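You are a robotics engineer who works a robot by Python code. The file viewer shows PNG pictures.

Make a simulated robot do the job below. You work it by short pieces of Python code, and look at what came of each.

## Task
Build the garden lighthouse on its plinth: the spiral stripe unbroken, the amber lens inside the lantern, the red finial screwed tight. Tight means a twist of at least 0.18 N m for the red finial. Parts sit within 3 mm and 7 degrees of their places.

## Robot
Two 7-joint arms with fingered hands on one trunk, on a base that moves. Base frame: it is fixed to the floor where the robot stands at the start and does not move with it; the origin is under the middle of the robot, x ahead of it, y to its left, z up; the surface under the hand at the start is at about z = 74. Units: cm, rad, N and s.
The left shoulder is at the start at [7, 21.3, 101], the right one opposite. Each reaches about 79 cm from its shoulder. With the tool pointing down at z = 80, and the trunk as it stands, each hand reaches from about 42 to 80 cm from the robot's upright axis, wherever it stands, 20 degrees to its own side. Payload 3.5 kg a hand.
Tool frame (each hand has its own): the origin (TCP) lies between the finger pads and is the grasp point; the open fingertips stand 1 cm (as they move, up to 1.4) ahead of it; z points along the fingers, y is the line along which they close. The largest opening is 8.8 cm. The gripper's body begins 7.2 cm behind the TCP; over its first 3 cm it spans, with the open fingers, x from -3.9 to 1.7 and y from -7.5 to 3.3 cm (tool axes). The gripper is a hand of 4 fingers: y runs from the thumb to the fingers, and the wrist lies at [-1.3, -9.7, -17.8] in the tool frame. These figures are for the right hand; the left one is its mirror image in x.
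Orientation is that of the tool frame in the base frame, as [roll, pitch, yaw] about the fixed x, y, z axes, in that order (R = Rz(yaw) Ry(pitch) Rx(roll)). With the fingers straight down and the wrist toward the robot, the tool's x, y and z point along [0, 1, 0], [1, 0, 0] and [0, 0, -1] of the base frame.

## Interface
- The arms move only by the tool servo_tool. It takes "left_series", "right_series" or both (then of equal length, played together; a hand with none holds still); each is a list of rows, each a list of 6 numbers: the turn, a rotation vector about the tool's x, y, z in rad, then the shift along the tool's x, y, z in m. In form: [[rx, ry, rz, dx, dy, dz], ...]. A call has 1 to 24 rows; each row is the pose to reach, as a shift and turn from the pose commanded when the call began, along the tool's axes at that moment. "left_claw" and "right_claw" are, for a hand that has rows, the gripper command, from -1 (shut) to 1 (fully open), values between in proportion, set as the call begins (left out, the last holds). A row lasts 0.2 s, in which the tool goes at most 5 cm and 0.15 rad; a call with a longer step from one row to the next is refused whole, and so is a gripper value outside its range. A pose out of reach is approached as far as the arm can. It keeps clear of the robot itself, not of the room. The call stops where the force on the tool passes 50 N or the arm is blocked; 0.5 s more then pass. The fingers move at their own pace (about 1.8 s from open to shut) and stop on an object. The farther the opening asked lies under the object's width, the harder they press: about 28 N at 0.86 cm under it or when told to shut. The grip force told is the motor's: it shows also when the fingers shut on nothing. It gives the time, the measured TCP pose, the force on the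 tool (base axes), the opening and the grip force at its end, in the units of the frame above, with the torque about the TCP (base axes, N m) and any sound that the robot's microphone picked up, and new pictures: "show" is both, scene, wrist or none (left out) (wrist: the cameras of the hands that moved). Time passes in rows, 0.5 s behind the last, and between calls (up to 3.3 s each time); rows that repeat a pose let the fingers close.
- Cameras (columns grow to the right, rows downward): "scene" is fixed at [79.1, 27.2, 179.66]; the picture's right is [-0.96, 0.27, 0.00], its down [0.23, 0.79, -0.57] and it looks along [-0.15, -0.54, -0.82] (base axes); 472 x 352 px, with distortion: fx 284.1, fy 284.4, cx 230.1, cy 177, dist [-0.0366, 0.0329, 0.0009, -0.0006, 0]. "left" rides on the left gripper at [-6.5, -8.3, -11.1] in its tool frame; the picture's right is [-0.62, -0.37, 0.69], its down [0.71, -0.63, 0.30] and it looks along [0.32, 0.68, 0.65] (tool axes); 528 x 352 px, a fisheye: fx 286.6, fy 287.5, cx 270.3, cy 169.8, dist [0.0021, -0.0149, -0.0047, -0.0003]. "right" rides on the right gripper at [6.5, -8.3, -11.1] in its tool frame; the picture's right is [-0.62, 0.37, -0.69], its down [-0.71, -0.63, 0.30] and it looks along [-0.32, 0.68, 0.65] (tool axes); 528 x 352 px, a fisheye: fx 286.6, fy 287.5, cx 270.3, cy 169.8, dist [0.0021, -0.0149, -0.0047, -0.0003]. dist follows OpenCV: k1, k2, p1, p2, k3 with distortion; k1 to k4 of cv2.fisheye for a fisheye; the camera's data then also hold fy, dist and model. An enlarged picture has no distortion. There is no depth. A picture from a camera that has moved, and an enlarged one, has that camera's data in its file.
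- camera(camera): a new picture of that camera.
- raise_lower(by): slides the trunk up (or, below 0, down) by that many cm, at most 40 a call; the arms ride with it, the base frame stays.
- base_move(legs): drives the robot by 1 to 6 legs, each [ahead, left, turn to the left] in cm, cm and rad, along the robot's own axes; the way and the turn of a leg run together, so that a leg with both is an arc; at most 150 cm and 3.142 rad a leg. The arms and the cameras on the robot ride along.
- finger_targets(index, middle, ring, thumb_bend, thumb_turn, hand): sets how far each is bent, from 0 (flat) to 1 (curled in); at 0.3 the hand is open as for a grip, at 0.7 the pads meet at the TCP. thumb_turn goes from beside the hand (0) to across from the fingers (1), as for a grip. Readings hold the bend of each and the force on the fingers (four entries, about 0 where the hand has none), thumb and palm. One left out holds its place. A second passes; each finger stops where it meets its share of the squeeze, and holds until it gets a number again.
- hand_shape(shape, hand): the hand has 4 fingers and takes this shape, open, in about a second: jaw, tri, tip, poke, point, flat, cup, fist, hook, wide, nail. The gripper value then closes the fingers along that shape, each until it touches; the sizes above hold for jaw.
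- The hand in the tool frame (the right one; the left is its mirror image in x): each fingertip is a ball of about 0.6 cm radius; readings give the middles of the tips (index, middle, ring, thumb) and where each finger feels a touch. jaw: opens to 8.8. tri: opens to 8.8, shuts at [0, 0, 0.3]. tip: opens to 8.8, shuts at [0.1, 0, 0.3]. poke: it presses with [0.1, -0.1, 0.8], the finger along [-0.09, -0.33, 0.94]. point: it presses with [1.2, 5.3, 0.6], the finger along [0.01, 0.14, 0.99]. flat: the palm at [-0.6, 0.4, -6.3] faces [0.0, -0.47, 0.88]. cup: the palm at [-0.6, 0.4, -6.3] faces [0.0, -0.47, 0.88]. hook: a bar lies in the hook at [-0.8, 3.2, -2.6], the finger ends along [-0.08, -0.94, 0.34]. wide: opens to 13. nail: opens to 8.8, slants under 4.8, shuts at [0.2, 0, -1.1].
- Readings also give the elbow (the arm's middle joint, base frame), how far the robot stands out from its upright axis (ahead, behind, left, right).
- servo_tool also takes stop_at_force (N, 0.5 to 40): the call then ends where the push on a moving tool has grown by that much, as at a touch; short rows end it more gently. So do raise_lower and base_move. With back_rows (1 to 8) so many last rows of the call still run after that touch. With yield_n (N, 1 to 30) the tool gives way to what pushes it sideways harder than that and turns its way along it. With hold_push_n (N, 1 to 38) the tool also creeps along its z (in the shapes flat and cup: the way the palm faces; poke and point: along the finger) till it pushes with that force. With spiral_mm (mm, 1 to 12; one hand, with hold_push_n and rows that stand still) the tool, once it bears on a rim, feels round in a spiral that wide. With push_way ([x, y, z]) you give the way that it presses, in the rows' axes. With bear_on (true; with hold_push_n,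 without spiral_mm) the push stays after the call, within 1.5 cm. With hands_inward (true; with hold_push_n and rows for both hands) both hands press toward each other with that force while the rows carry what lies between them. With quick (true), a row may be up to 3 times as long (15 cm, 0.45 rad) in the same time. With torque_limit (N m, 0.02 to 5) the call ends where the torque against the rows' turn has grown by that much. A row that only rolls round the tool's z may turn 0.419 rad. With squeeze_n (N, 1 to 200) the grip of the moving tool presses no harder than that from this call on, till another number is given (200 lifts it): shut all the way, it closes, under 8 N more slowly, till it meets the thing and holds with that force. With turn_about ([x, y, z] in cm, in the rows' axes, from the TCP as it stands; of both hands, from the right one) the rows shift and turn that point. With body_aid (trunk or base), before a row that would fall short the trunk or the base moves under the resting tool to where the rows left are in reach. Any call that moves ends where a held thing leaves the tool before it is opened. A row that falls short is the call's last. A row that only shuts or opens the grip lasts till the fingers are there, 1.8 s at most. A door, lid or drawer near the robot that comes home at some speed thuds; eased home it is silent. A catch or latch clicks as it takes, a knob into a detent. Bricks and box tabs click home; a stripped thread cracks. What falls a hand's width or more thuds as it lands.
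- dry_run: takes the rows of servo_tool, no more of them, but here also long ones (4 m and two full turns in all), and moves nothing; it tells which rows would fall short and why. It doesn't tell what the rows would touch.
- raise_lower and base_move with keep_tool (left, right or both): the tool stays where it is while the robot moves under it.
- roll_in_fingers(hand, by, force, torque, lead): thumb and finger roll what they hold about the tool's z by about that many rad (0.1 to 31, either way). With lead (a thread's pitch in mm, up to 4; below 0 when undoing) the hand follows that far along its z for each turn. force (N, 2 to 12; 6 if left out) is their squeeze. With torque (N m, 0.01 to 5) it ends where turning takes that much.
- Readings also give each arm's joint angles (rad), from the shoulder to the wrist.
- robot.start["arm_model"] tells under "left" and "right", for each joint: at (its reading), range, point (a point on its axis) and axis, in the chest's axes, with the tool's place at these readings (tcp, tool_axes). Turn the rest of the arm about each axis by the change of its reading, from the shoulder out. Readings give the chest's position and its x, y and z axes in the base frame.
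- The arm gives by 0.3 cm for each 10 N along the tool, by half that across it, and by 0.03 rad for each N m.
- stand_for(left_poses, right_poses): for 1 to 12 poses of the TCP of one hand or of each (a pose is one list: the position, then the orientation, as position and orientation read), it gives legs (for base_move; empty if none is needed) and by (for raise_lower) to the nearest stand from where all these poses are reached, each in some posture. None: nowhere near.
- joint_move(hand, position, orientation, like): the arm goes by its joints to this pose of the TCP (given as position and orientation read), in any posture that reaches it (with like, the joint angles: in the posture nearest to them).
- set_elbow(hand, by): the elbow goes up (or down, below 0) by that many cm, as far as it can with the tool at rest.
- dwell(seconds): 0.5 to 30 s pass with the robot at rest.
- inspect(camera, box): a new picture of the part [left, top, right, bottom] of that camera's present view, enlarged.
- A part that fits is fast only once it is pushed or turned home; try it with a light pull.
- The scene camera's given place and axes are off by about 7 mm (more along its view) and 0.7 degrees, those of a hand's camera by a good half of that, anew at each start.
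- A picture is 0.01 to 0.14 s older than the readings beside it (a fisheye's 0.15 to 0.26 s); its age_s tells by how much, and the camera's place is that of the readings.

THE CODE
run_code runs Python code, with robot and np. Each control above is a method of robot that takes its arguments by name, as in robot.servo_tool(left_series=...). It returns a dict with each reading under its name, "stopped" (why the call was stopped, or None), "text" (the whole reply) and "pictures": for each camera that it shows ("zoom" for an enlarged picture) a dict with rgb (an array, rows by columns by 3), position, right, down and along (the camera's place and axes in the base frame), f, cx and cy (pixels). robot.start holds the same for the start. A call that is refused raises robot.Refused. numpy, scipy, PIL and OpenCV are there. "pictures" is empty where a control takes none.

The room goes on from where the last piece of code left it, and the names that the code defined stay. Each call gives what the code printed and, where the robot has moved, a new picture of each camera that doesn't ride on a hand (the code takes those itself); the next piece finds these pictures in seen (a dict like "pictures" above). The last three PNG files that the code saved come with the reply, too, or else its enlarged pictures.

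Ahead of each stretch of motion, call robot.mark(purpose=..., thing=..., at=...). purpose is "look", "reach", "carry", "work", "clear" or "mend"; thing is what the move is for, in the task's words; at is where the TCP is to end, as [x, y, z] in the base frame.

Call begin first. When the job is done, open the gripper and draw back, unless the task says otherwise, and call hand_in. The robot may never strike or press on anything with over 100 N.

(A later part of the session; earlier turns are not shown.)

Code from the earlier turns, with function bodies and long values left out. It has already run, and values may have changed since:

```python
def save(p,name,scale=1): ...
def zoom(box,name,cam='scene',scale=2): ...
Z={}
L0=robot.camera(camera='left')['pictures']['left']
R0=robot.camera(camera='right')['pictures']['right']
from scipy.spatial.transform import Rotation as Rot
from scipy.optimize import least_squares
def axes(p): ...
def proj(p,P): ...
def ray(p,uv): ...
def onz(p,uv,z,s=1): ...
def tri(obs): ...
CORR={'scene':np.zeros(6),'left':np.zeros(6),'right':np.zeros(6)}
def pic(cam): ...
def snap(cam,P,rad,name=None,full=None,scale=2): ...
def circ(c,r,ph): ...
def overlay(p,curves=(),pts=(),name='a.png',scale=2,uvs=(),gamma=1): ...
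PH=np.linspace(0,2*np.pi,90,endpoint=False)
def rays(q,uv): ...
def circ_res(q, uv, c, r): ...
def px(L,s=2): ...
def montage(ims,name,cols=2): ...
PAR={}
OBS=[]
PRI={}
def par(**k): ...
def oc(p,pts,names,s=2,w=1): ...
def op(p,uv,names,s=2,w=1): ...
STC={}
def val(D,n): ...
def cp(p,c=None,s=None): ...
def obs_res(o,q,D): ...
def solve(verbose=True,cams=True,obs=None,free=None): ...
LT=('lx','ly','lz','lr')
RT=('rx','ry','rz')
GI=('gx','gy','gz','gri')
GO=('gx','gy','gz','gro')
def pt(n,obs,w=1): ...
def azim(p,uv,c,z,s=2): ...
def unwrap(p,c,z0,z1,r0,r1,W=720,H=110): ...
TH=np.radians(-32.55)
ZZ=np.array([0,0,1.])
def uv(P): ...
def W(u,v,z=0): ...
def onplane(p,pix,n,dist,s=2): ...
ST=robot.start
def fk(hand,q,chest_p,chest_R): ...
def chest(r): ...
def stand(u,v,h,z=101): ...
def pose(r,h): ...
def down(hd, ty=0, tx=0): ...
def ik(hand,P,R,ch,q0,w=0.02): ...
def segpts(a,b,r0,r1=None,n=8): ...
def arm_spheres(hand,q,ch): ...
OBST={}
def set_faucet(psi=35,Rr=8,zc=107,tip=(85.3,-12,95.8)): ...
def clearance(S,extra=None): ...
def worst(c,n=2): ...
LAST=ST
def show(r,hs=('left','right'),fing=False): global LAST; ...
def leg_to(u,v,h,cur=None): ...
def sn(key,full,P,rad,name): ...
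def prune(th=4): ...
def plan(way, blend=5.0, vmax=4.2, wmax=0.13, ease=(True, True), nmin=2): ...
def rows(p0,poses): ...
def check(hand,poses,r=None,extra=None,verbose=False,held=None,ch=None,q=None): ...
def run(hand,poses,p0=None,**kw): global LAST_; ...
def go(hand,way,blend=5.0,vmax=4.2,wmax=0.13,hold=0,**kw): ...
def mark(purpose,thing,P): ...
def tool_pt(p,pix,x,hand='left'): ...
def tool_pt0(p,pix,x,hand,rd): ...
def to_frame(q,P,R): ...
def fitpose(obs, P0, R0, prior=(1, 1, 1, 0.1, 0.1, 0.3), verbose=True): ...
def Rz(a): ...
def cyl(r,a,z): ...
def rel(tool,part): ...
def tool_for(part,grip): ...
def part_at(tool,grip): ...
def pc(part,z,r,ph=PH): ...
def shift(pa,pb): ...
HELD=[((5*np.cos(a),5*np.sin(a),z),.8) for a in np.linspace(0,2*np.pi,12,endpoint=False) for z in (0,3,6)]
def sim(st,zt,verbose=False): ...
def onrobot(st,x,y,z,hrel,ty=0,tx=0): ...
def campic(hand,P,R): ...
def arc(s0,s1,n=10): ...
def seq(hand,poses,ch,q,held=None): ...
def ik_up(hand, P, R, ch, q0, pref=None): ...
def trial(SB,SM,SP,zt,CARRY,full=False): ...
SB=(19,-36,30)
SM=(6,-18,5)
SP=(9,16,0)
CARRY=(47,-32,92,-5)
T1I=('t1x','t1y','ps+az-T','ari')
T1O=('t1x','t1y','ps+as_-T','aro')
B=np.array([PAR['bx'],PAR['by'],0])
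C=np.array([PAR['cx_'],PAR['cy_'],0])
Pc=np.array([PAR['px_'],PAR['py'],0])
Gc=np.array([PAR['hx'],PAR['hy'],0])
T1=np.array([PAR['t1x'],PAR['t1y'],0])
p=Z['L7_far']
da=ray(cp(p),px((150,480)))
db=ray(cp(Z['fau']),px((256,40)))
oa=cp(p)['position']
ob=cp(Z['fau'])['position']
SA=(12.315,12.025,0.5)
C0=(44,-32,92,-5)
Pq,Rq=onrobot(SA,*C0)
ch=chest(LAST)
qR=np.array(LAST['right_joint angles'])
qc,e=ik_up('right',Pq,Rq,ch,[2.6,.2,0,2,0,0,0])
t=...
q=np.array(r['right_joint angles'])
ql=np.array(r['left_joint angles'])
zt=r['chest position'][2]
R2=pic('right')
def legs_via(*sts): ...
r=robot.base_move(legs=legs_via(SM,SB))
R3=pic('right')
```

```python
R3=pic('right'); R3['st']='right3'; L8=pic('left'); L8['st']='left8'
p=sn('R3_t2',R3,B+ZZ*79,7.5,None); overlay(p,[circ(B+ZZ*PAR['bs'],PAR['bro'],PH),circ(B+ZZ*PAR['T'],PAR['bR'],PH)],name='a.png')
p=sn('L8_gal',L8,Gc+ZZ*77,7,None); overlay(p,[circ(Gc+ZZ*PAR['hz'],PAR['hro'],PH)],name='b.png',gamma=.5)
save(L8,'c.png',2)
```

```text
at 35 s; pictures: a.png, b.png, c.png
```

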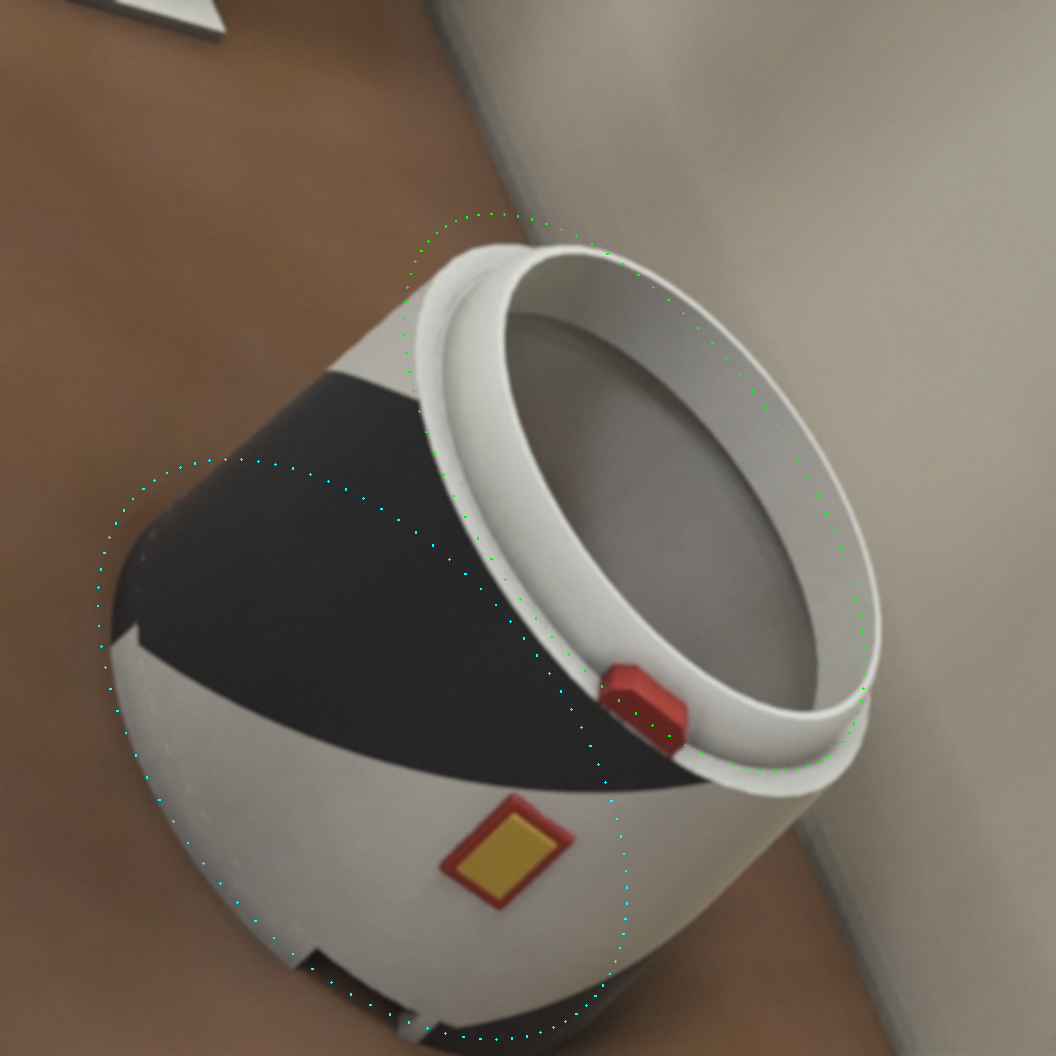

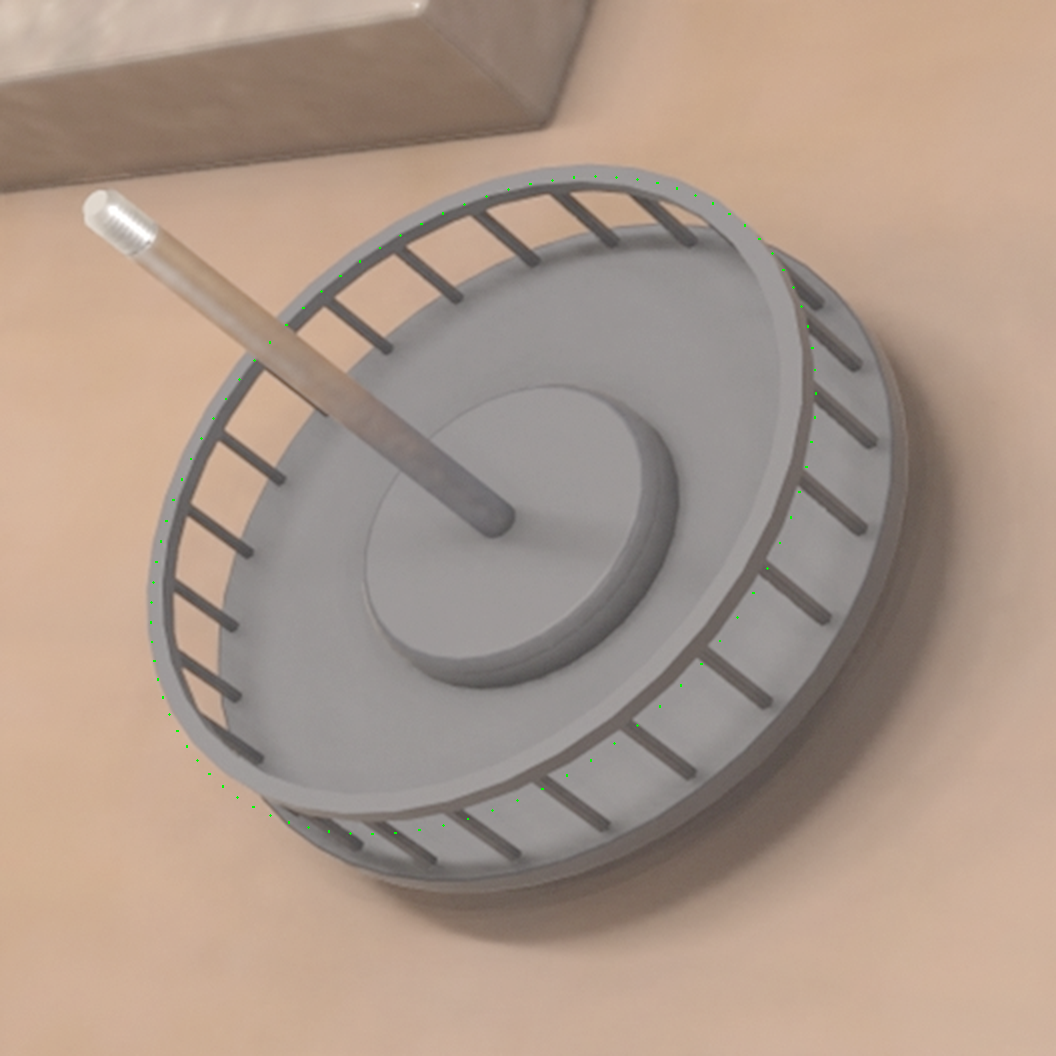

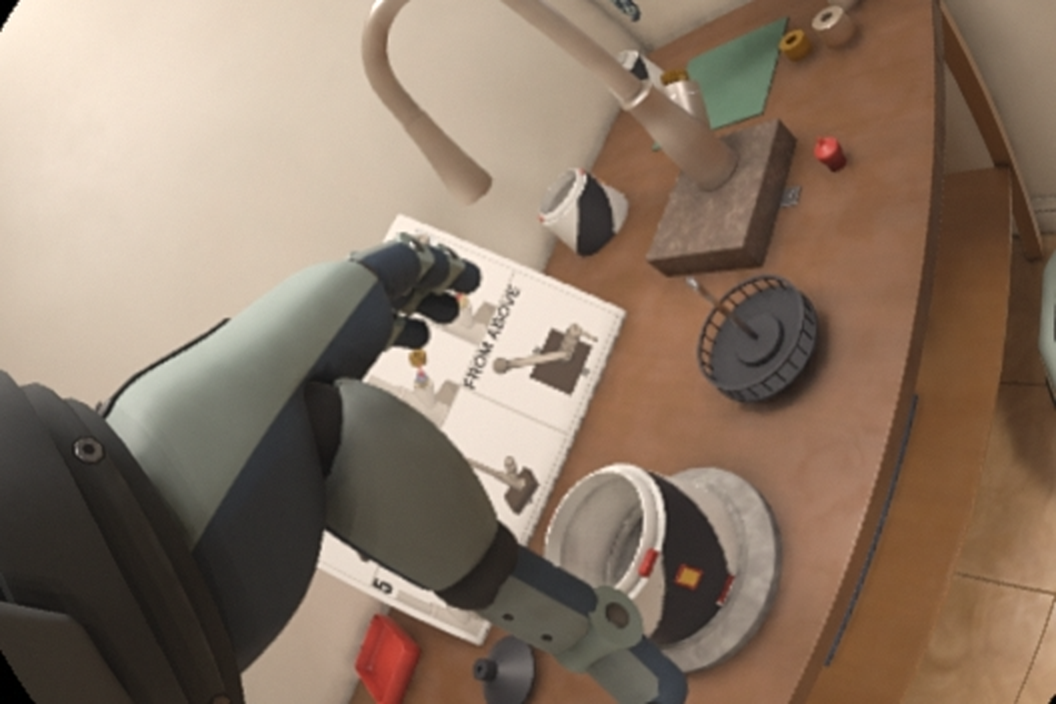

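```python
STD={0:np.zeros(3),1:np.zeros(3),2:np.zeros(3)}; STP={0:np.zeros(2),1:W(12.3,12)[:2],2:W(18.65,-37.1)[:2]}; CUR=2
STOF={'left0':0,'right0':0,'left8':2,'right3':2}
for k in range(1,8): STOF['left%d'%k]=1
STOF['right1']=STOF['right2']=1
def stT(k,e=None):
    e=STD[k] if e is None else e; c,s=np.cos(e[2]),np.sin(e[2]); Rr=np.array([[c,-s,0],[s,c,0],[0,0,1]]); o=np.array([*STP[k],0]); return Rr,o-Rr@o+np.array([e[0],e[1],0])
def cp(p,c=None,s=None,e=None):
    c=CORR[p['cam']] if c is None else c
    if s is None: s=STC.get(p.get('st'),np.zeros(6))
    c=c+s
    M=axes(p); M2=Rot.from_rotvec(c[:3]).as_matrix()@M; pos=np.asarray(p['position'])+M.T@c[3:]
    if p['cam']!='scene':
        Rr,t=stT(STOF.get(p.get('st'),CUR),e); pos=Rr@pos+t; M2=M2@Rr.T
    q=dict(p); q['position']=pos; q['right'],q['down'],q['along']=M2
    return q
def pose(r,h):
    Rr,t=stT(CUR if r is not ST else 0); return Rr@np.array(r[h+'_position'],float)+t,Rr@Rot.from_euler('xyz',r[h+'_orientation']).as_matrix()
def chest(r):
    Rr,t=stT(CUR if r is not ST else 0); return Rr@np.array(r['chest position'])+t,Rr@np.array(r['chest axes']).T
NST=[20]
def shot(cam):
    p=pic(cam)
    if cam=='scene': p['st']='scene0'
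    else: NST[0]+=1; p['st']=cam+str(NST[0]); STOF[p['st']]=CUR
    return p
from scipy.sparse import lil_matrix
def solve(verbose=True,obs=None,free=None,cams=True,stands=None):
    obs=OBS if obs is None else obs
    keys=list(PAR) if free is None else free
    sts=sorted({o[1]['st'] for o in obs if o[1]['cam']!='scene'})
    cn=list(CORR) if cams else []; sd_=[k for k in STD if k>0] if stands is None else stands
    x0=np.concatenate([[PAR[k] for k in keys]]+[CORR[c] for c in cn]+[STC.get(s,np.zeros(6)) for s in sts]+[STD[k] for k in sd_])
    sc={'scene':np.array([.007]*3+[.4,.4,.7]),'left':np.array([.004]*3+[.22,.22,.35]),'right':np.array([.004]*3+[.22,.22,.35])}
    ss=np.array([.0015]*3+[.06]*3); se=np.array([.3,.3,.005])
    def un(x):
        D=dict(PAR); D.update(zip(keys,x)); n=len(keys)
        C=dict(CORR); C.update({c:x[n+6*i:n+6*i+6] for i,c in enumerate(cn)}); n+=6*len(cn)
        S=dict(STC); S.update({c:x[n+6*i:n+6*i+6] for i,c in enumerate(sts)}); n+=6*len(sts)
        E=dict(STD); E.update({c:x[n+3*i:n+3*i+3] for i,c in enumerate(sd_)}); return D,C,S,E
    memo={}
    def f(x,split=False):
        D,C,S,E=un(x); R=[]; cache={}
        for i,o in enumerate(obs):
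            p=o[1]; c=C[p['cam']]; s=S.get(p['st'],np.zeros(6)); e=E[STOF.get(p['st'],0)]
            key=(c.tobytes(),s.tobytes(),e.tobytes(),tuple(val(D,n) for n in o[3]))
            m=memo.setdefault(i,{})
            if key not in m:
                if len(m)>60: m.clear()
                if id(p) not in cache: cache[id(p)]=cp(p,c,s,e)
                m[key]=obs_res(o,cache[id(p)],D)
            R.append(m[key])
        if split: return R
        R+=[C[c]/sc[c] for c in cn]+[S[s]/ss for s in sts]+[E[k]/se for k in sd_]+[np.array([(val(D,k)-m)/s]) for k,(m,s) in PRI.items()]
        return np.concatenate(R)
    r=least_squares(f,x0,loss='soft_l1',f_scale=2.0,x_scale='jac',max_nfev=25)
    D,C,S,E=un(r.x); PAR.update(D); CORR.update(C); STC.update(S); STD.update(E)
    sd=np.sqrt(np.abs(np.diag(np.linalg.pinv(r.jac.T@r.jac))))
    if verbose:
        print('; '.join(f'{k} {PAR[k]:.2f}' for i,k in enumerate(keys)))
        for i,c in enumerate(cn): print(c,CORR[c][:3]*1000,CORR[c][3:],'sd',sd[len(keys)+6*i:len(keys)+6*i+6]*np.array([1e3]*3+[1]*3))
        print('stands',{k:(STD[k]*[1,1,1000]).round(2).tolist() for k in sd_},sd[len(sd)-3*len(sd_):].round(4))
        for o,e in zip(obs,f(r.x,True)):
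            if np.sqrt((e**2).mean())>2.5: print('bad',o[1]['st'],o[3],e.round(1))
    return r
p=Z['R2_gal']; op(p,(638,406),('rodx','rody','rodz'))
oc(p,[(157,610),(200,503),(330,424),(480,403),(760,480),(880,575),(937,700),(880,822),(720,887),(560,897),(400,860),(250,778)],('hx','hy','hz','hro'))
p=Z['R2_fin']; op(p,(673,486),('fx','fy','fzt')); oc(p,[(305,525),(330,430),(380,382),(335,612),(380,642)],('fx','fy','T','fr0'))
p=Z['R3_t2']
oc(p,[(505,350),(520,277),(575,252),(680,297),(790,420),(860,560),(875,640),(810,711),(710,675),(600,575),(530,450)],('bx','by','bz','bri'))
oc(p,[(415,350),(440,275),(500,244),(440,470),(540,643),(730,786),(790,796),(850,763)],('bx','by','bs','bro'))
oc(p,[(111,630),(130,735),(200,870),(280,957)],('bx','by','T','bR'))
p=Z['L8_gal']; op(p,(97,207),('rodx','rody','rodz')); op(p,(418,5),('fb1x','fb1y','fb1z')); op(p,(547,126),('fb1x','fb1y','T'))
oc(p,[(147,590),(200,425),(330,272),(590,164),(720,205),(803,370),(760,555),(620,720),(360,813),(240,780)],('hx','hy','hz','hro'))
r=solve(verbose=False); prune(); r=solve()
def centres():
    global B,C,Pc,Gc,T1
    B=np.array([PAR['bx'],PAR['by'],0]); C=np.array([PAR['cx_'],PAR['cy_'],0]); Pc=np.array([PAR['px_'],PAR['py'],0]); Gc=np.array([PAR['hx'],PAR['hy'],0]); T1=np.array([PAR['t1x'],PAR['t1y'],0])
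    print('B',uv(B),'C',uv(C),'Pc',uv(Pc),'T1',uv(T1),'G',uv(Gc))
centres()
p=Z['R3_t2']; print('t2 key',[azim(p,u,B,PAR['bs']) for u in [(599,698),(673,757)]],'notch',[azim(p,u,B,PAR['T']) for u in [(294,969),(418,1044)]],'win',azim(p,(508,857),B,PAR['T']+4.4))
```

```text
T 74.21; lx 71.29; ly 7.36; lz 77.74; lr 1.45; lh 0.38; gx 64.06; gy -4.52; gz 79.62; gri 2.48; gro 2.86; rx 80.05; ry -11.63; rz 78.34; rr 1.19; rh 0.38; rR 4.28; rZ 75.03; px_ 57.62; py -18.30; pz 78.16; pri 5.47; pR 8.39; ax 94.60; ay 0.05; az 82.62; ari 4.70; aR 6.37; aro 5.57; as_ 81.63; winx 88.61; winy 0.27; winz 78.59; rodx 47.01; rody -34.76; rodz 85.93; fb1x 45.59; fb1y -44.37; fb1z 77.91; fb2x 57.14; fb2y -51.80; fb2z 77.91; bx 67.62; by -71.37; bz 82.59; bri 3.91; bR 5.59; bro 4.76; bs 81.58; cx_ 54.24; cy_ -95.89; cz 82.61; cri 3.17; cR 4.80; cro 3.95; cs 81.66; hx 47.01; hy -34.76; hz 77.97; hro 5.32; hd 76.09; hb 2.31; hbz 76.79; hdR 5.43; fx 34.00; fy -50.95; fr0 1.10; fr1 1.40; fz1 76.54; fzt 77.86; ps 77.24; pro 6.35; bc1x 86.08; bc1y -15.42; bc1z 74.57; bc2x 75.95; bc2y -58.54; bc2z 100.53; t1x 57.53; t1y -18.23
scene [-2.937  5.763  1.694] [-0.244  0.42  -0.322] sd [1.013 1.29  1.251 0.155 0.128 0.125]
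left [-3.43  -4.374 -1.865] [-0.077 -0.188 -0.586] sd [1.213 1.039 1.118 0.079 0.066 0.083]
right [ 5.526 -2.851 -6.01 ] [ 0.021  0.011 -0.006] sd [1.498 1.405 1.286 0.085 0.088 0.112]
stands {1: [-0.06, 0.06, 0.25], 2: [-0.15, 0.5, -0.14]} [0.094 0.091 0.001 0.114 0.182 0.003]
bad right1 ('fx', 'fy', 'fzt') [-4.9  1.7 -0.3]
B [ 95.399 -23.773   0.   ] C [ 97.313 -51.643   0.   ] Pc [58.411 15.578  0.   ] T1 [58.306 15.584  0.   ] G [58.328 -4.011  0.   ]
t2 key [(-171.0, 4.65), (-152.8, 4.69)] notch [(-173.8, 5.59), (-147.6, 5.6)] win (-162.7, 5.23)
at 35 s; pictures: none, as the robot has not moved
```

```python
r=robot.hand_shape(shape='wide',hand='right'); LAST=r
Rg=down(22); Pg=B-Rg@[-0.35,0.05,0]+ZZ*80.85
way=[(W(89,-32,91),Rg),(Pg+ZZ*8.5,Rg),(Pg+ZZ*4.2,Rg)]
ps=plan([pose(LAST,'right')]+way,[8,3],vmax=3.8); check('right',ps); print(len(ps))
d=robot.dry_run(right_series=rows(pose(LAST,'right'),ps+[(Pg,Rg)])); print(d['text'])
if d['text'].startswith('every row'):
    mark('reach','middle tower section',Pg)
    r=run('right',ps+[ps[-1]],right_claw=0.78)
```

```text
ik err 0.00 q end [ 1.819  0.05  -0.101  0.68  -0.047 -0.493  0.11 ] [(3.0, 'back', 'fing'), (3.3, 'faucet', 'cam'), (9.3, 'table', 'fing'), (9.9, 'cart', 'fing'), (11.0, 'rwall', 'upper')]
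12
every row is in reach
right fingertips at the last pose, as now bent (base frame): [[74.8, -72.2, 82.1], [74.5, -73.6, 82.0], [74.2, -75.0, 82.2], [60.9, -70.3, 82.1]]
t 39.2 stopped: None base [ 18.663 -37.119] 29.0 chest z 107.95 {}
  right uv [ 95.44  -23.409  84.76 ] hd 22.4 z [-0.    -0.003 -1.   ] F [0.2, 0.3, 0.6] M [0.02, 0.03, -0.02] w 11.73 grip 0.1 q [1.84, 0.051, -0.098, 0.717, -0.044, -0.473, 0.099] elb [ 61.406 -39.887 113.25 ]
   tips [[0.5, 6.42, -0.72], [-0.89, 6.39, -0.49], [-2.34, 6.36, -0.84], [0.03, -6.4, -0.68]] bend [0.2, 0.21, 0.19, 0.0, 1.0] ff [0.0, 0.0, 0.1, 0.0, 0.1, 0.0] {}
at 39 s; pictures: scene
```

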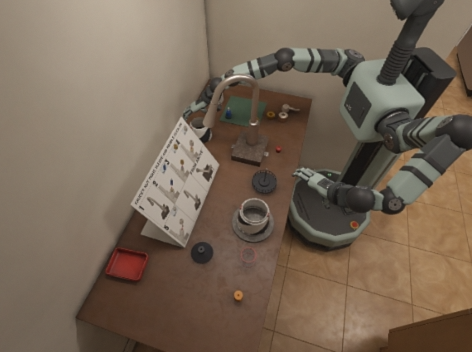

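```python
R5=shot('right'); P,R=pose(LAST,'right'); tips=[P+R@np.array(t) for t in LAST['right_fingertips']]
p=sn('R5',R5,B+ZZ*79.5,7,None); overlay(p,[circ(B+ZZ*PAR['bs'],PAR['bro'],PH),circ(B+ZZ*PAR['T'],PAR['bR'],PH)],name='a.png')
overlay(R5,pts=tips,name='b.png')
S=shot('scene'); sn('S8',S,B+ZZ*90,20,'c.png');
```

```text
at 39 s; pictures: a.png, b.png, c.png
```

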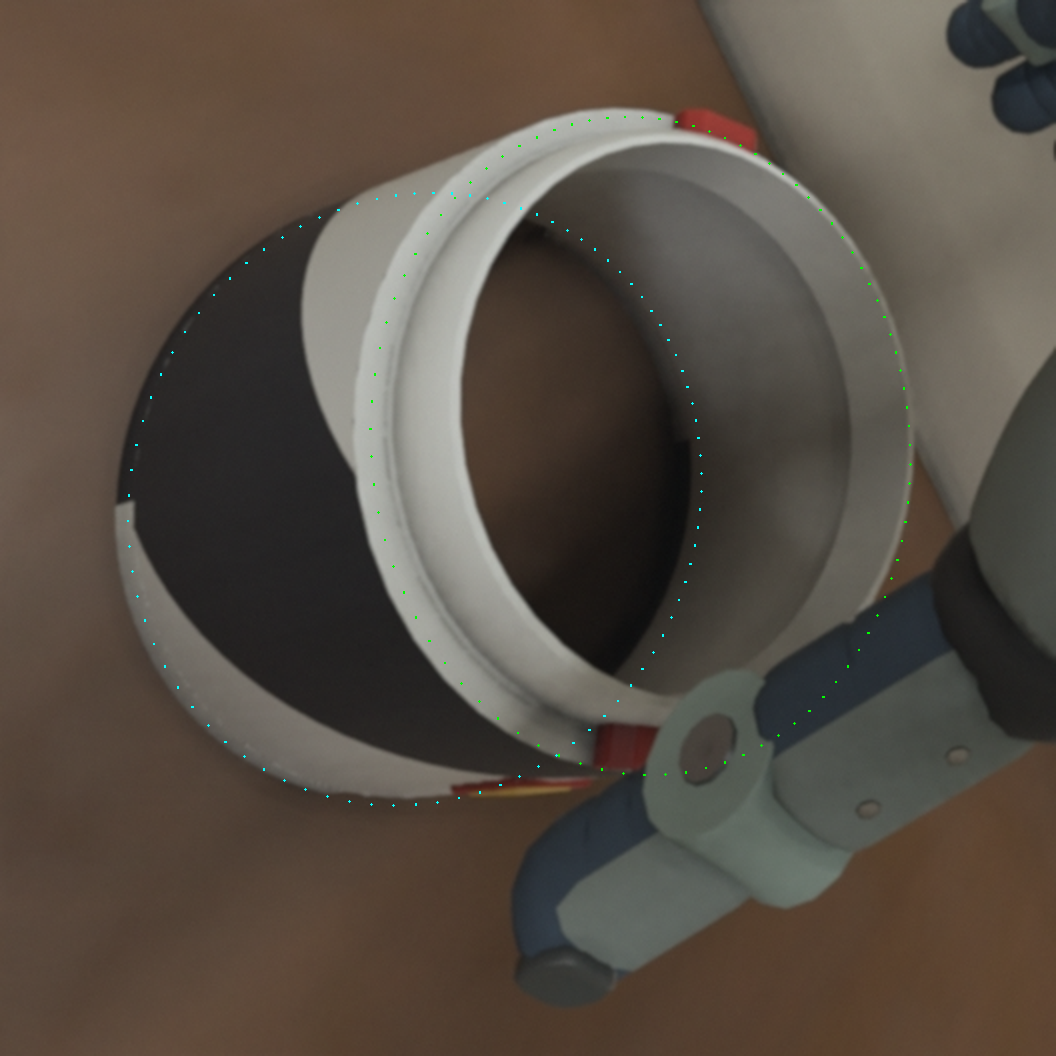

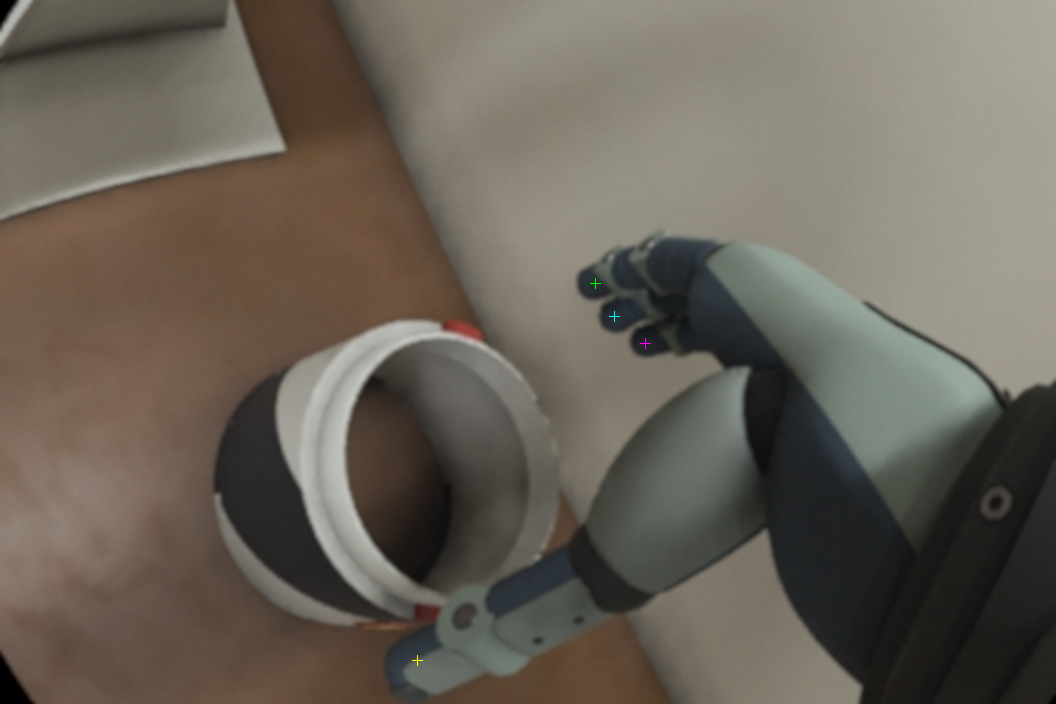

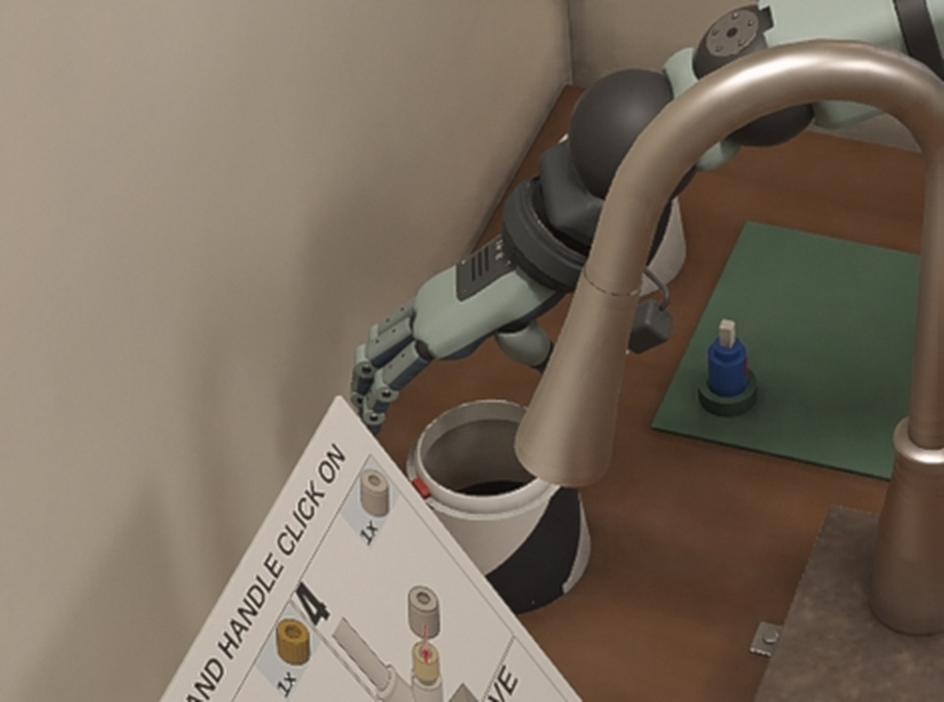

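```python
p=Z['R5']
oc(p,[(462,400),(480,292),(550,189),(660,142),(780,176),(860,267),(908,430),(885,570),(600,664),(520,584),(475,490)],('bx','by','bz','bri'))
oc(p,[(355,430),(380,293),(470,165),(615,108),(375,560),(440,677),(540,753)],('bx','by','bs','bro'))
oc(p,[(116,515),(135,400),(200,291),(300,222),(150,653),(230,747),(350,795)],('bx','by','T','bR'))
for uvp,t in zip([(594,282),(617,315),(648,340)],LAST['right_fingertips']): op(R5,uvp,tuple(map(float,P+R@np.array(t))),2,.001)
OBS=OBS[:-3]
r=solve(verbose=False); prune(); r=solve(); centres()
D=PAR; H=7.42; HT=8.41
hB=fitpose([('c',p,[(462,400),(480,292),(550,189),(660,142),(780,176),(860,267),(908,430),(885,570),(600,664),(520,584),(475,490)],(HT,D['bri'])),('c',p,[(355,430),(380,293),(470,165),(615,108),(375,560),(440,677),(540,753)],(H,D['bro'])),('c',p,[(116,515),(135,400),(200,291),(300,222),(150,653),(230,747),(350,795)],(0,D['bR']))],B+ZZ*D['T'],Rz(231.3),prior=(1,1,1,.002,.002,.001))
P,R=pose(LAST,'right'); print('ring in tool',R.T@(hB[0]+ZZ*H-P))
print('keys',[azim(p,u,hB[0],hB[0][2]+H+.3) for u in [(677,122),(758,140),(596,745)]],'stripe',azim(p,(115,504),hB[0],hB[0][2]))
```

```text
T 74.21; lx 71.29; ly 7.36; lz 77.74; lr 1.45; lh 0.38; gx 64.06; gy -4.53; gz 79.62; gri 2.48; gro 2.86; rx 80.06; ry -11.63; rz 78.34; rr 1.19; rh 0.38; rR 4.28; rZ 75.03; px_ 57.63; py -18.31; pz 78.16; pri 5.47; pR 8.39; ax 94.60; ay 0.06; az 82.62; ari 4.70; aR 6.37; aro 5.57; as_ 81.64; winx 88.61; winy 0.27; winz 78.59; rodx 47.03; rody -34.78; rodz 85.93; fb1x 45.62; fb1y -44.39; fb1z 77.91; fb2x 57.17; fb2y -51.82; fb2z 77.91; bx 67.66; by -71.35; bz 82.61; bri 3.90; bR 5.57; bro 4.77; bs 81.60; cx_ 54.30; cy_ -95.90; cz 82.61; cri 3.17; cR 4.80; cro 3.95; cs 81.66; hx 47.03; hy -34.78; hz 77.97; hro 5.32; hd 76.09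; hb 2.31; hbz 76.79; hdR 5.43; fx 34.03; fy -50.98; fr0 1.10; fr1 1.40; fz1 76.54; fzt 77.86; ps 77.24; pro 6.35; bc1x 86.09; bc1y -15.41; bc1z 74.57; bc2x 75.99; bc2y -58.54; bc2z 100.53; t1x 57.55; t1y -18.25
scene [-2.892  5.958  2.226] [-0.249  0.412 -0.315] sd [0.998 1.27  1.19  0.154 0.127 0.116]
left [-3.016 -4.238 -1.571] [-0.067 -0.196 -0.594] sd [1.167 1.025 1.1   0.078 0.066 0.084]
right [ 4.992 -2.81  -5.353] [0.046 0.017 0.009] sd [1.426 1.339 1.214 0.081 0.085 0.112]
stands {1: [-0.04, 0.05, 0.23], 2: [-0.12, 0.46, -0.9]} [0.092 0.09  0.001 0.106 0.177 0.002]
bad right1 ('fx', 'fy', 'fzt') [-4.9  1.7 -0.3]
B [ 95.418 -23.743   0.   ] C [ 97.367 -51.618   0.   ] Pc [58.43  15.574  0.   ] T1 [58.327 15.581  0.   ] G [58.358 -4.015  0.   ]
fit [ 95.417 -23.739  74.197] axis [ 0. -0.  1.] az -128.7 sd [0.015 0.014 0.029 0.002 0.002 0.001] rms [1.3, 1.2, 1.4]
ring in tool [-0.199 -0.17   3.144]
keys [(28.5, 4.52), (8.1, 4.8), (-174.1, 4.56)] stripe (122.2, 5.59)
at 39 s; pictures: none, as the robot has not moved
```

```python
MOUNT={}
for hnd,src in (('left',L0),('right',R0)):
    P_,R_=pose(ST,hnd); MOUNT[hnd]=(R_.T@(np.asarray(src['position'])-P_),axes(src)@R_); print(hnd,MOUNT[hnd][0])
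def tool_of(p):
    q=cp(p,np.zeros(6)); m,Mm=MOUNT[p['cam']]; Rr=axes(q).T@Mm; return q['position']-Rr@m,Rr
tP,tR=tool_of(R5); print(uv(tP),uv(P),tR.T@(hB[0]+ZZ*H-tP))
def go2(hand,cur,way,blend=5.0,vmax=4.2,wmax=0.13,hold=0,**kw):
    ps=plan([cur]+list(way),blend,vmax,wmax); ps+=[ps[-1]]*hold
    return run(hand,ps,p0=cur,**kw)
Pg=hB[0]*[1,1,0]-Rg@[-0.35,0.05,0]+ZZ*80.9
mark('reach','middle tower section',Pg)
r=go2('right',(tP,tR),[(np.array([Pg[0],Pg[1],83.3]),Rg),(Pg,Rg)],blend=1,vmax=1.0,stop_at_force=6)
if not r['stopped']:
    r=robot.servo_tool(right_series=[[0,0,0,0,0,0]]*2,right_claw=-1); show(r,('right',),True)
```

```text
left [ -6.548  -8.533 -11.22 ]
right [  6.577  -8.229 -11.218]
[ 95.437 -23.577  84.876] [ 95.5   -23.479  84.76 ] [-0.119 -0.078  3.259]
t 41.5 stopped: None base [ 18.663 -37.119] 29.0 chest z 107.95 {}
  right uv [ 94.896 -23.295  81.15 ] hd 21.7 z [ 0.001  0.006 -1.   ] F [0.3, -0.5, -0.6] M [0.05, 0.01, -0.01] w 11.73 grip 0.0 q [1.768, 0.045, -0.087, 0.709, -0.031, -0.41, 0.112] elb [ 61.744 -39.375 110.87 ]
   tips [[0.5, 6.42, -0.72], [-0.89, 6.39, -0.49], [-2.34, 6.36, -0.84], [0.03, -6.4, -0.68]] bend [0.2, 0.21, 0.19, 0.0, 1.0] ff [0.0, 0.1, 0.1, 0.0, 0.1, 0.0] {}
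t 43.5 stopped: None base [ 18.655 -37.125] 29.0 chest z 108.02 {}
  right uv [ 94.862 -23.222  81.19 ] hd 21.7 z [ 0.001  0.006 -1.   ] F [-0.6, 1.1, 3.2] M [-0.02, -0.07, 0.03] w 8.41 grip 27.5 q [1.77, 0.045, -0.087, 0.71, -0.031, -0.408, 0.11] elb [ 61.744 -39.375 110.87 ]
   tips [[0.54, 5.06, 0.22], [-0.95, 5.17, 0.13], [-2.23, 4.79, -0.03], [0.12, -5.04, 0.14]] bend [0.29, 0.29, 0.32, 0.36, 0.97] ff [16.3, 6.0, 4.4, 0.0, 26.3, 0.1] {'right_touch': [[0.41, 4.56, -0.2], [-0.96, 4.84, 0.06], [-2.2, 4.49, 0.05], [0.01, -4.67, -0.15]]}
at 44 s; pictures: scene
```

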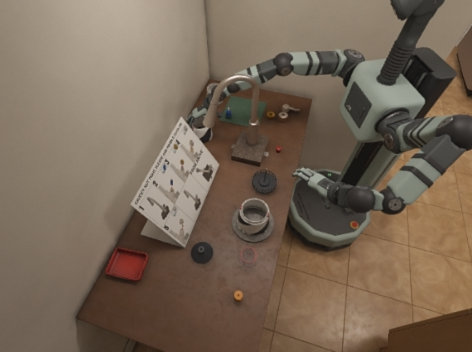

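```python
for hnd,s in (('left',-1),('right',1)): MOUNT[hnd]=(np.array([6.55*s,-8.33,-11.15]),MOUNT[hnd][1])
print({k:(v[3:].round(2).tolist()) for k,v in STC.items()})
P,R=pose(LAST,'right')
mark('carry','middle tower section',T1+ZZ*91.5)
r=go('right',[(P+ZZ*2.2,R)],vmax=0.9,hold=3); print(r.get('right_mean force'))
R6=shot('right')
p=sn('R6',R6,B+ZZ*81.5,6.8,'a.png')
```

```text
{'left0': [0.03, -0.07, 0.01], 'right0': [-0.02, 0.03, -0.01], 'left1': [0.07, 0.05, -0.04], 'right1': [-0.07, -0.02, 0.04], 'left2': [-0.02, 0.02, -0.0], 'left4': [0.01, -0.03, 0.05], 'left6': [-0.07, 0.06, -0.01], 'left7': [0.03, -0.05, 0.0], 'left8': [-0.05, 0.0, -0.01], 'right2': [0.02, 0.0, 0.06], 'right3': [0.02, -0.04, -0.15], 'right21': [0.05, 0.02, 0.01]}
t 45.2 stopped: None base [ 18.663 -37.119] 29.0 chest z 107.91 {}
  right uv [ 95.183 -23.242  83.48 ] hd 21.7 z [-0.002  0.003 -1.   ] F [-0.1, 0.1, -0.9] M [-0.02, 0.03, 0.01] w 8.52 grip 28.4 q [1.817, 0.045, -0.089, 0.728, -0.033, -0.44, 0.108] elb [ 61.481 -39.483 112.13 ]
   tips [[0.54, 5.06, 0.22], [-0.95, 5.24, 0.11], [-2.36, 4.87, -0.01], [-0.07, -4.98, 0.11]] bend [0.29, 0.28, 0.31, 0.39, 0.97] ff [17.2, 7.3, 5.5, 0.1, 28.9, 0.0] {'right_touch': [[0.46, 4.7, -0.08], [-1.02, 4.91, 0.11], [-2.35, 4.62, 0.11], [-0.08, -4.58, -0.13]]}
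[-0.32, 0.18, -1.44]
at 45 s; pictures: scene, a.png
```

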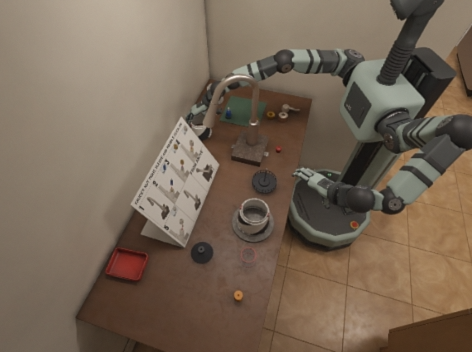

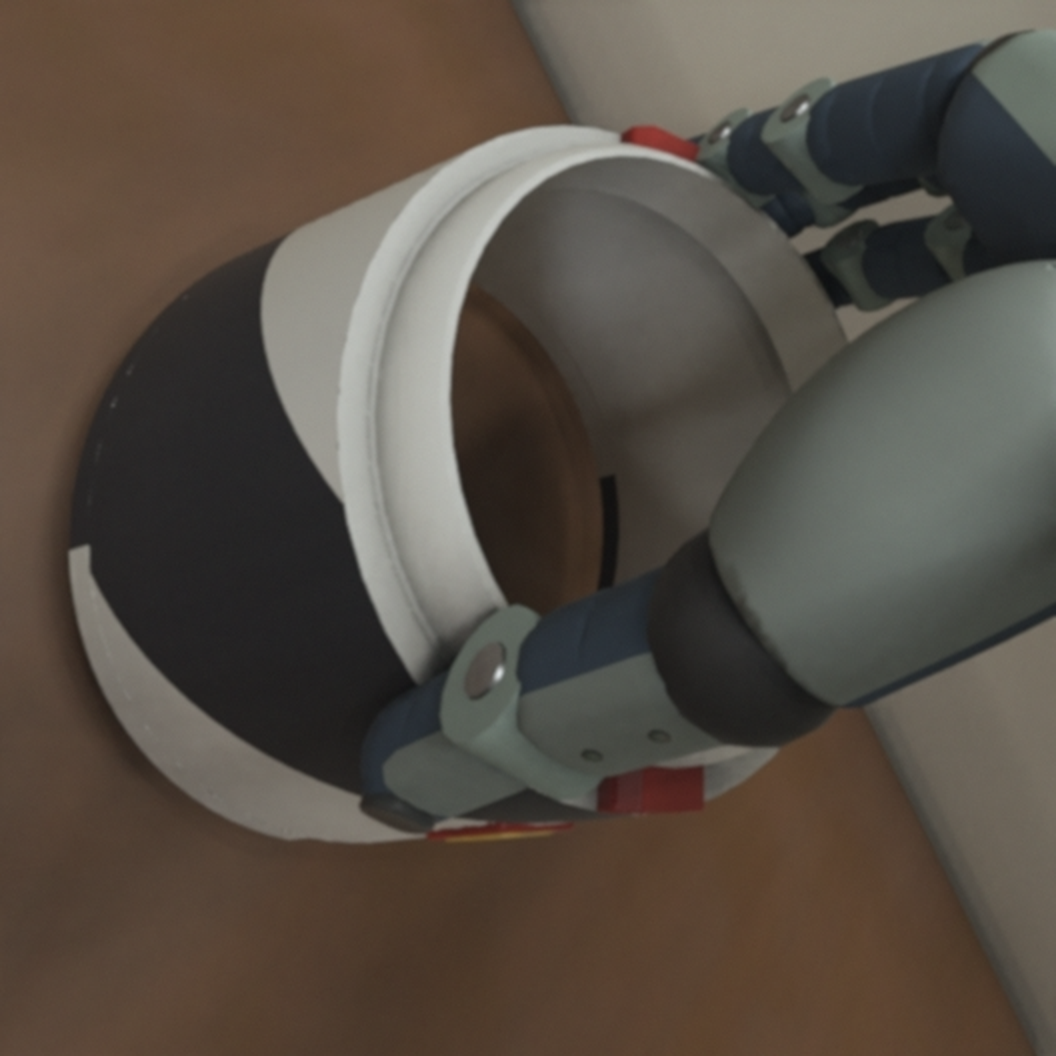

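```python
def here():
    x,y,a=LAST['robot x, y, heading']; Rr,t=stT(CUR); p=uv(Rr@np.array([x,y,0])+t); return (p[0],p[1],np.degrees(a+STD[CUR][2]-TH))
p=Z['R6']; st2=122.2+32.55-51.0   # stripe step, degrees from the far key
ob=[('c',p,[(450,400),(470,285),(530,195),(630,157),(720,181),(790,242),(462,500),(500,590)],(HT,D['bri'])),
('c',p,[(337,440),(360,285),(440,175),(560,126),(355,550),(405,660)],(H,D['bro'])),
('c',p,[(69,555),(85,440),(150,325),(230,262),(105,690),(190,792),(300,840)],(0,D['bR'])),
('p',p,(69,549),cyl(D['bR'],st2,0)),('p',p,(601,478),cyl(5.12,st2+180,0))]
h2=fitpose(ob,B+ZZ*76.5,Rz(51)); G2=rel(tool_of(R6),h2); print(G2[0])
cur=pose(LAST,'right'); Pq,Rq=onrobot(here(),*CARRY)
way=[(cur[0]+ZZ*7,cur[1]),(W(89,-32,92),cur[1]),(Pq,Rq)]
ps=plan([cur]+way,[4,8],vmax=3.4); check('right',ps,held=HELD); print(len(ps),uv(Pq))
print(robot.dry_run(right_series=rows(cur,ps))['text'])
r=run('right',ps)
q=np.array(r['right_joint angles']); ql=np.array(r['left_joint angles']); zt=r['chest position'][2]
def drivecheck(sts,held=True):
    q=np.array(LAST['right_joint angles']); ql=np.array(LAST['left_joint angles']); zt=LAST['chest position'][2]; s0=here()
    for s1 in sts:
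        for s in arc(s0,s1,5):
            S=arm_spheres('right',q,stand(*s,zt)); P_,R_,_=fk('right',q,*stand(*s,zt))
            if held: S['held']=[(P_+R_@np.array(a),b_) for a,b_ in HELD]
            print(np.round(s),uv(P_).round(),worst({k:v for k,v in clearance(S).items() if k!='table'},2),worst(clearance(arm_spheres('left',ql,stand(*s,zt))),1))
        s0=s1
drivecheck([SM,SP])
```

```text
fit [ 95.459 -23.976  76.109] axis [-0.026  0.022  0.999] az 51.4 sd [0.016 0.016 0.032 0.002 0.003 0.005] rms [0.7, 1.0, 1.0, 0.5, 0.1]
[-0.87   0.04   7.156]
ik err 0.00 q end [ 2.742  0.151 -0.373  2.187 -0.201  0.093 -0.266] [(3.0, 'back', 'fing'), (3.0, 'faucet', 'cam'), (3.1, 'table', 'held'), (4.4, 'cart', 'held'), (10.7, 'board', 'held')]
13 [ 74.933 -42.048  92.   ]
every row is in reach
right fingertips at the last pose, as now bent (base frame): [[45.7, -76.5, 91.6], [45.7, -77.9, 91.7], [45.0, -79.3, 91.8], [35.6, -75.5, 91.7]]
t 48.6 stopped: None base [ 18.663 -37.119] 29.0 chest z 108.14 {}
  right uv [ 74.647 -42.301  91.59 ] hd 24.0 z [-0.004  0.003 -1.   ] F [-0.1, -0.4, -1.4] M [0.03, 0.0, 0.0] w 8.49 grip 27.7 q [2.74, 0.155, -0.386, 2.208, -0.216, 0.11, -0.279] elb [ 49.77  -51.004 133.56 ]
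   tips [[0.52, 5.11, 0.22], [-0.9, 5.2, 0.07], [-2.28, 4.96, 0.14], [-0.07, -4.98, 0.11]] bend [0.29, 0.29, 0.31, 0.39, 0.98] ff [15.3, 6.9, 5.4, 0.0, 26.6, 0.1] {'right_touch': [[0.47, 4.59, 0.06], [-0.9, 4.83, 0.15], [-2.15, 4.59, 0.09], [-0.11, -4.59, 0.01]]}
[ 18. -37.  29.] [ 74. -42.  92.] [(7.1, 'cart', 'held'), (7.1, 'faucet', 'held')] [(18.8, 'tower', 'fing')]
[ 15. -33.  23.] [ 70. -44.  92.] [(7.7, 'faucet', 'held'), (10.8, 'cart', 'held')] [(18.4, 'tower', 'fing')]
[ 11. -28.  17.] [ 65. -45.  92.] [(9.0, 'faucet', 'held'), (14.9, 'rwall', 'fore')] [(18.0, 'tower', 'fing')]
[  8. -23.  11.] [ 60. -46.  92.] [(11.2, 'faucet', 'held'), (15.6, 'rwall', 'fore')] [(17.8, 'tower', 'fing')]
[  6. -18.   5.] [ 55. -46.  92.] [(14.1, 'faucet', 'held'), (16.9, 'rwall', 'fore')] [(17.5, 'tower', 'fing')]
[  6. -18.   5.] [ 55. -46.  92.] [(14.1, 'faucet', 'held'), (16.9, 'rwall', 'fore')] [(17.5, 'tower', 'fing')]
[ 6. -9.  4.] [ 55. -38.  92.] [(9.0, 'faucet', 'held'), (24.2, 'cart', 'fing')] [(17.6, 'tower', 'fing')]
[ 7. -1.  2.] [ 55. -31.  92.] [(5.6, 'faucet', 'fing'), (18.8, 'gallery', 'held')] [(19.1, 'tower', 'fing')]
[8. 8. 1.] [ 55. -23.  92.] [(3.7, 'faucet', 'fing'), (12.6, 'gallery', 'held')] [(22.5, 'tower', 'fing')]
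[ 9. 16. -0.] [ 55. -16.  92.] [(5.3, 'faucet', 'fing'), (6.2, 'gallery', 'held')] [(26.2, 'table', 'fing')]
at 49 s; pictures: scene
```

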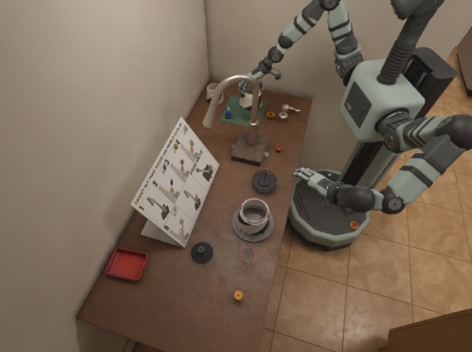

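```python
r=robot.base_move(legs=legs_via(SM,SP)); show(r,fing=True)
CUR=3; STD[3]=np.zeros(3); STP[3]=np.array(r['robot x, y, heading'][:2])
L9=shot('left'); R7=shot('right')
p=sn('L9_t1',L9,T1+ZZ*81,10,None); overlay(p,[circ(T1+ZZ*(PAR['ps']+H),PAR['aro'],PH)],name='a.png')
h=part_at(tool_of(R7),G2)
p=sn('R7',R7,h[0]+ZZ*5,6.8,None); overlay(p,[pc(h,H,D['bro']),pc(h,0,D['bR'])],name='b.png'); save(R7,'c.png',2)
```

```text
t 52.8 stopped: None base [ 8.493 16.134] 0.5 chest z 108.12 {}
  left uv [ 52.205  49.082 102.16 ] hd -64.4 z [ 0.11  -0.234 -0.966] F [1.1, -0.3, 0.0] M [0.0, -0.02, -0.01] w 12.99 grip 0.1 q [2.882, 0.609, -0.525, 1.751, -0.876, -0.866, -1.122] elb [ 23.926  55.335 129.91 ]
   tips [[-0.6, 6.99, -1.16], [0.86, 7.11, -1.08], [2.27, 7.25, -1.44], [-0.06, -7.13, -1.32]] bend [0.13, 0.15, 0.12, 0.0, 1.0] ff [0.0, 0.1, 0.0, 0.1, 0.0, 0.0] {}
  right uv [ 55.229 -14.927  91.58 ] hd -4.4 z [-0.004  0.006 -1.   ] F [-0.3, 0.1, -1.1] M [-0.01, 0.01, -0.01] w 8.57 grip 28.0 q [2.738, 0.155, -0.384, 2.204, -0.215, 0.11, -0.279] elb [ 29.69  -10.625 133.68 ]
   tips [[0.49, 5.06, 0.18], [-0.9, 5.2, 0.07], [-2.28, 4.96, 0.14], [-0.07, -4.98, 0.11]] bend [0.3, 0.29, 0.31, 0.39, 0.97] ff [16.8, 6.6, 5.8, 0.0, 27.5, 0.0] {'right_touch': [[0.5, 4.65, -0.09], [-0.96, 4.86, 0.16], [-2.19, 4.62, 0.09], [0.03, -4.57, 0.02]]}
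at 53 s; pictures: scene, a.png, b.png, c.png
```

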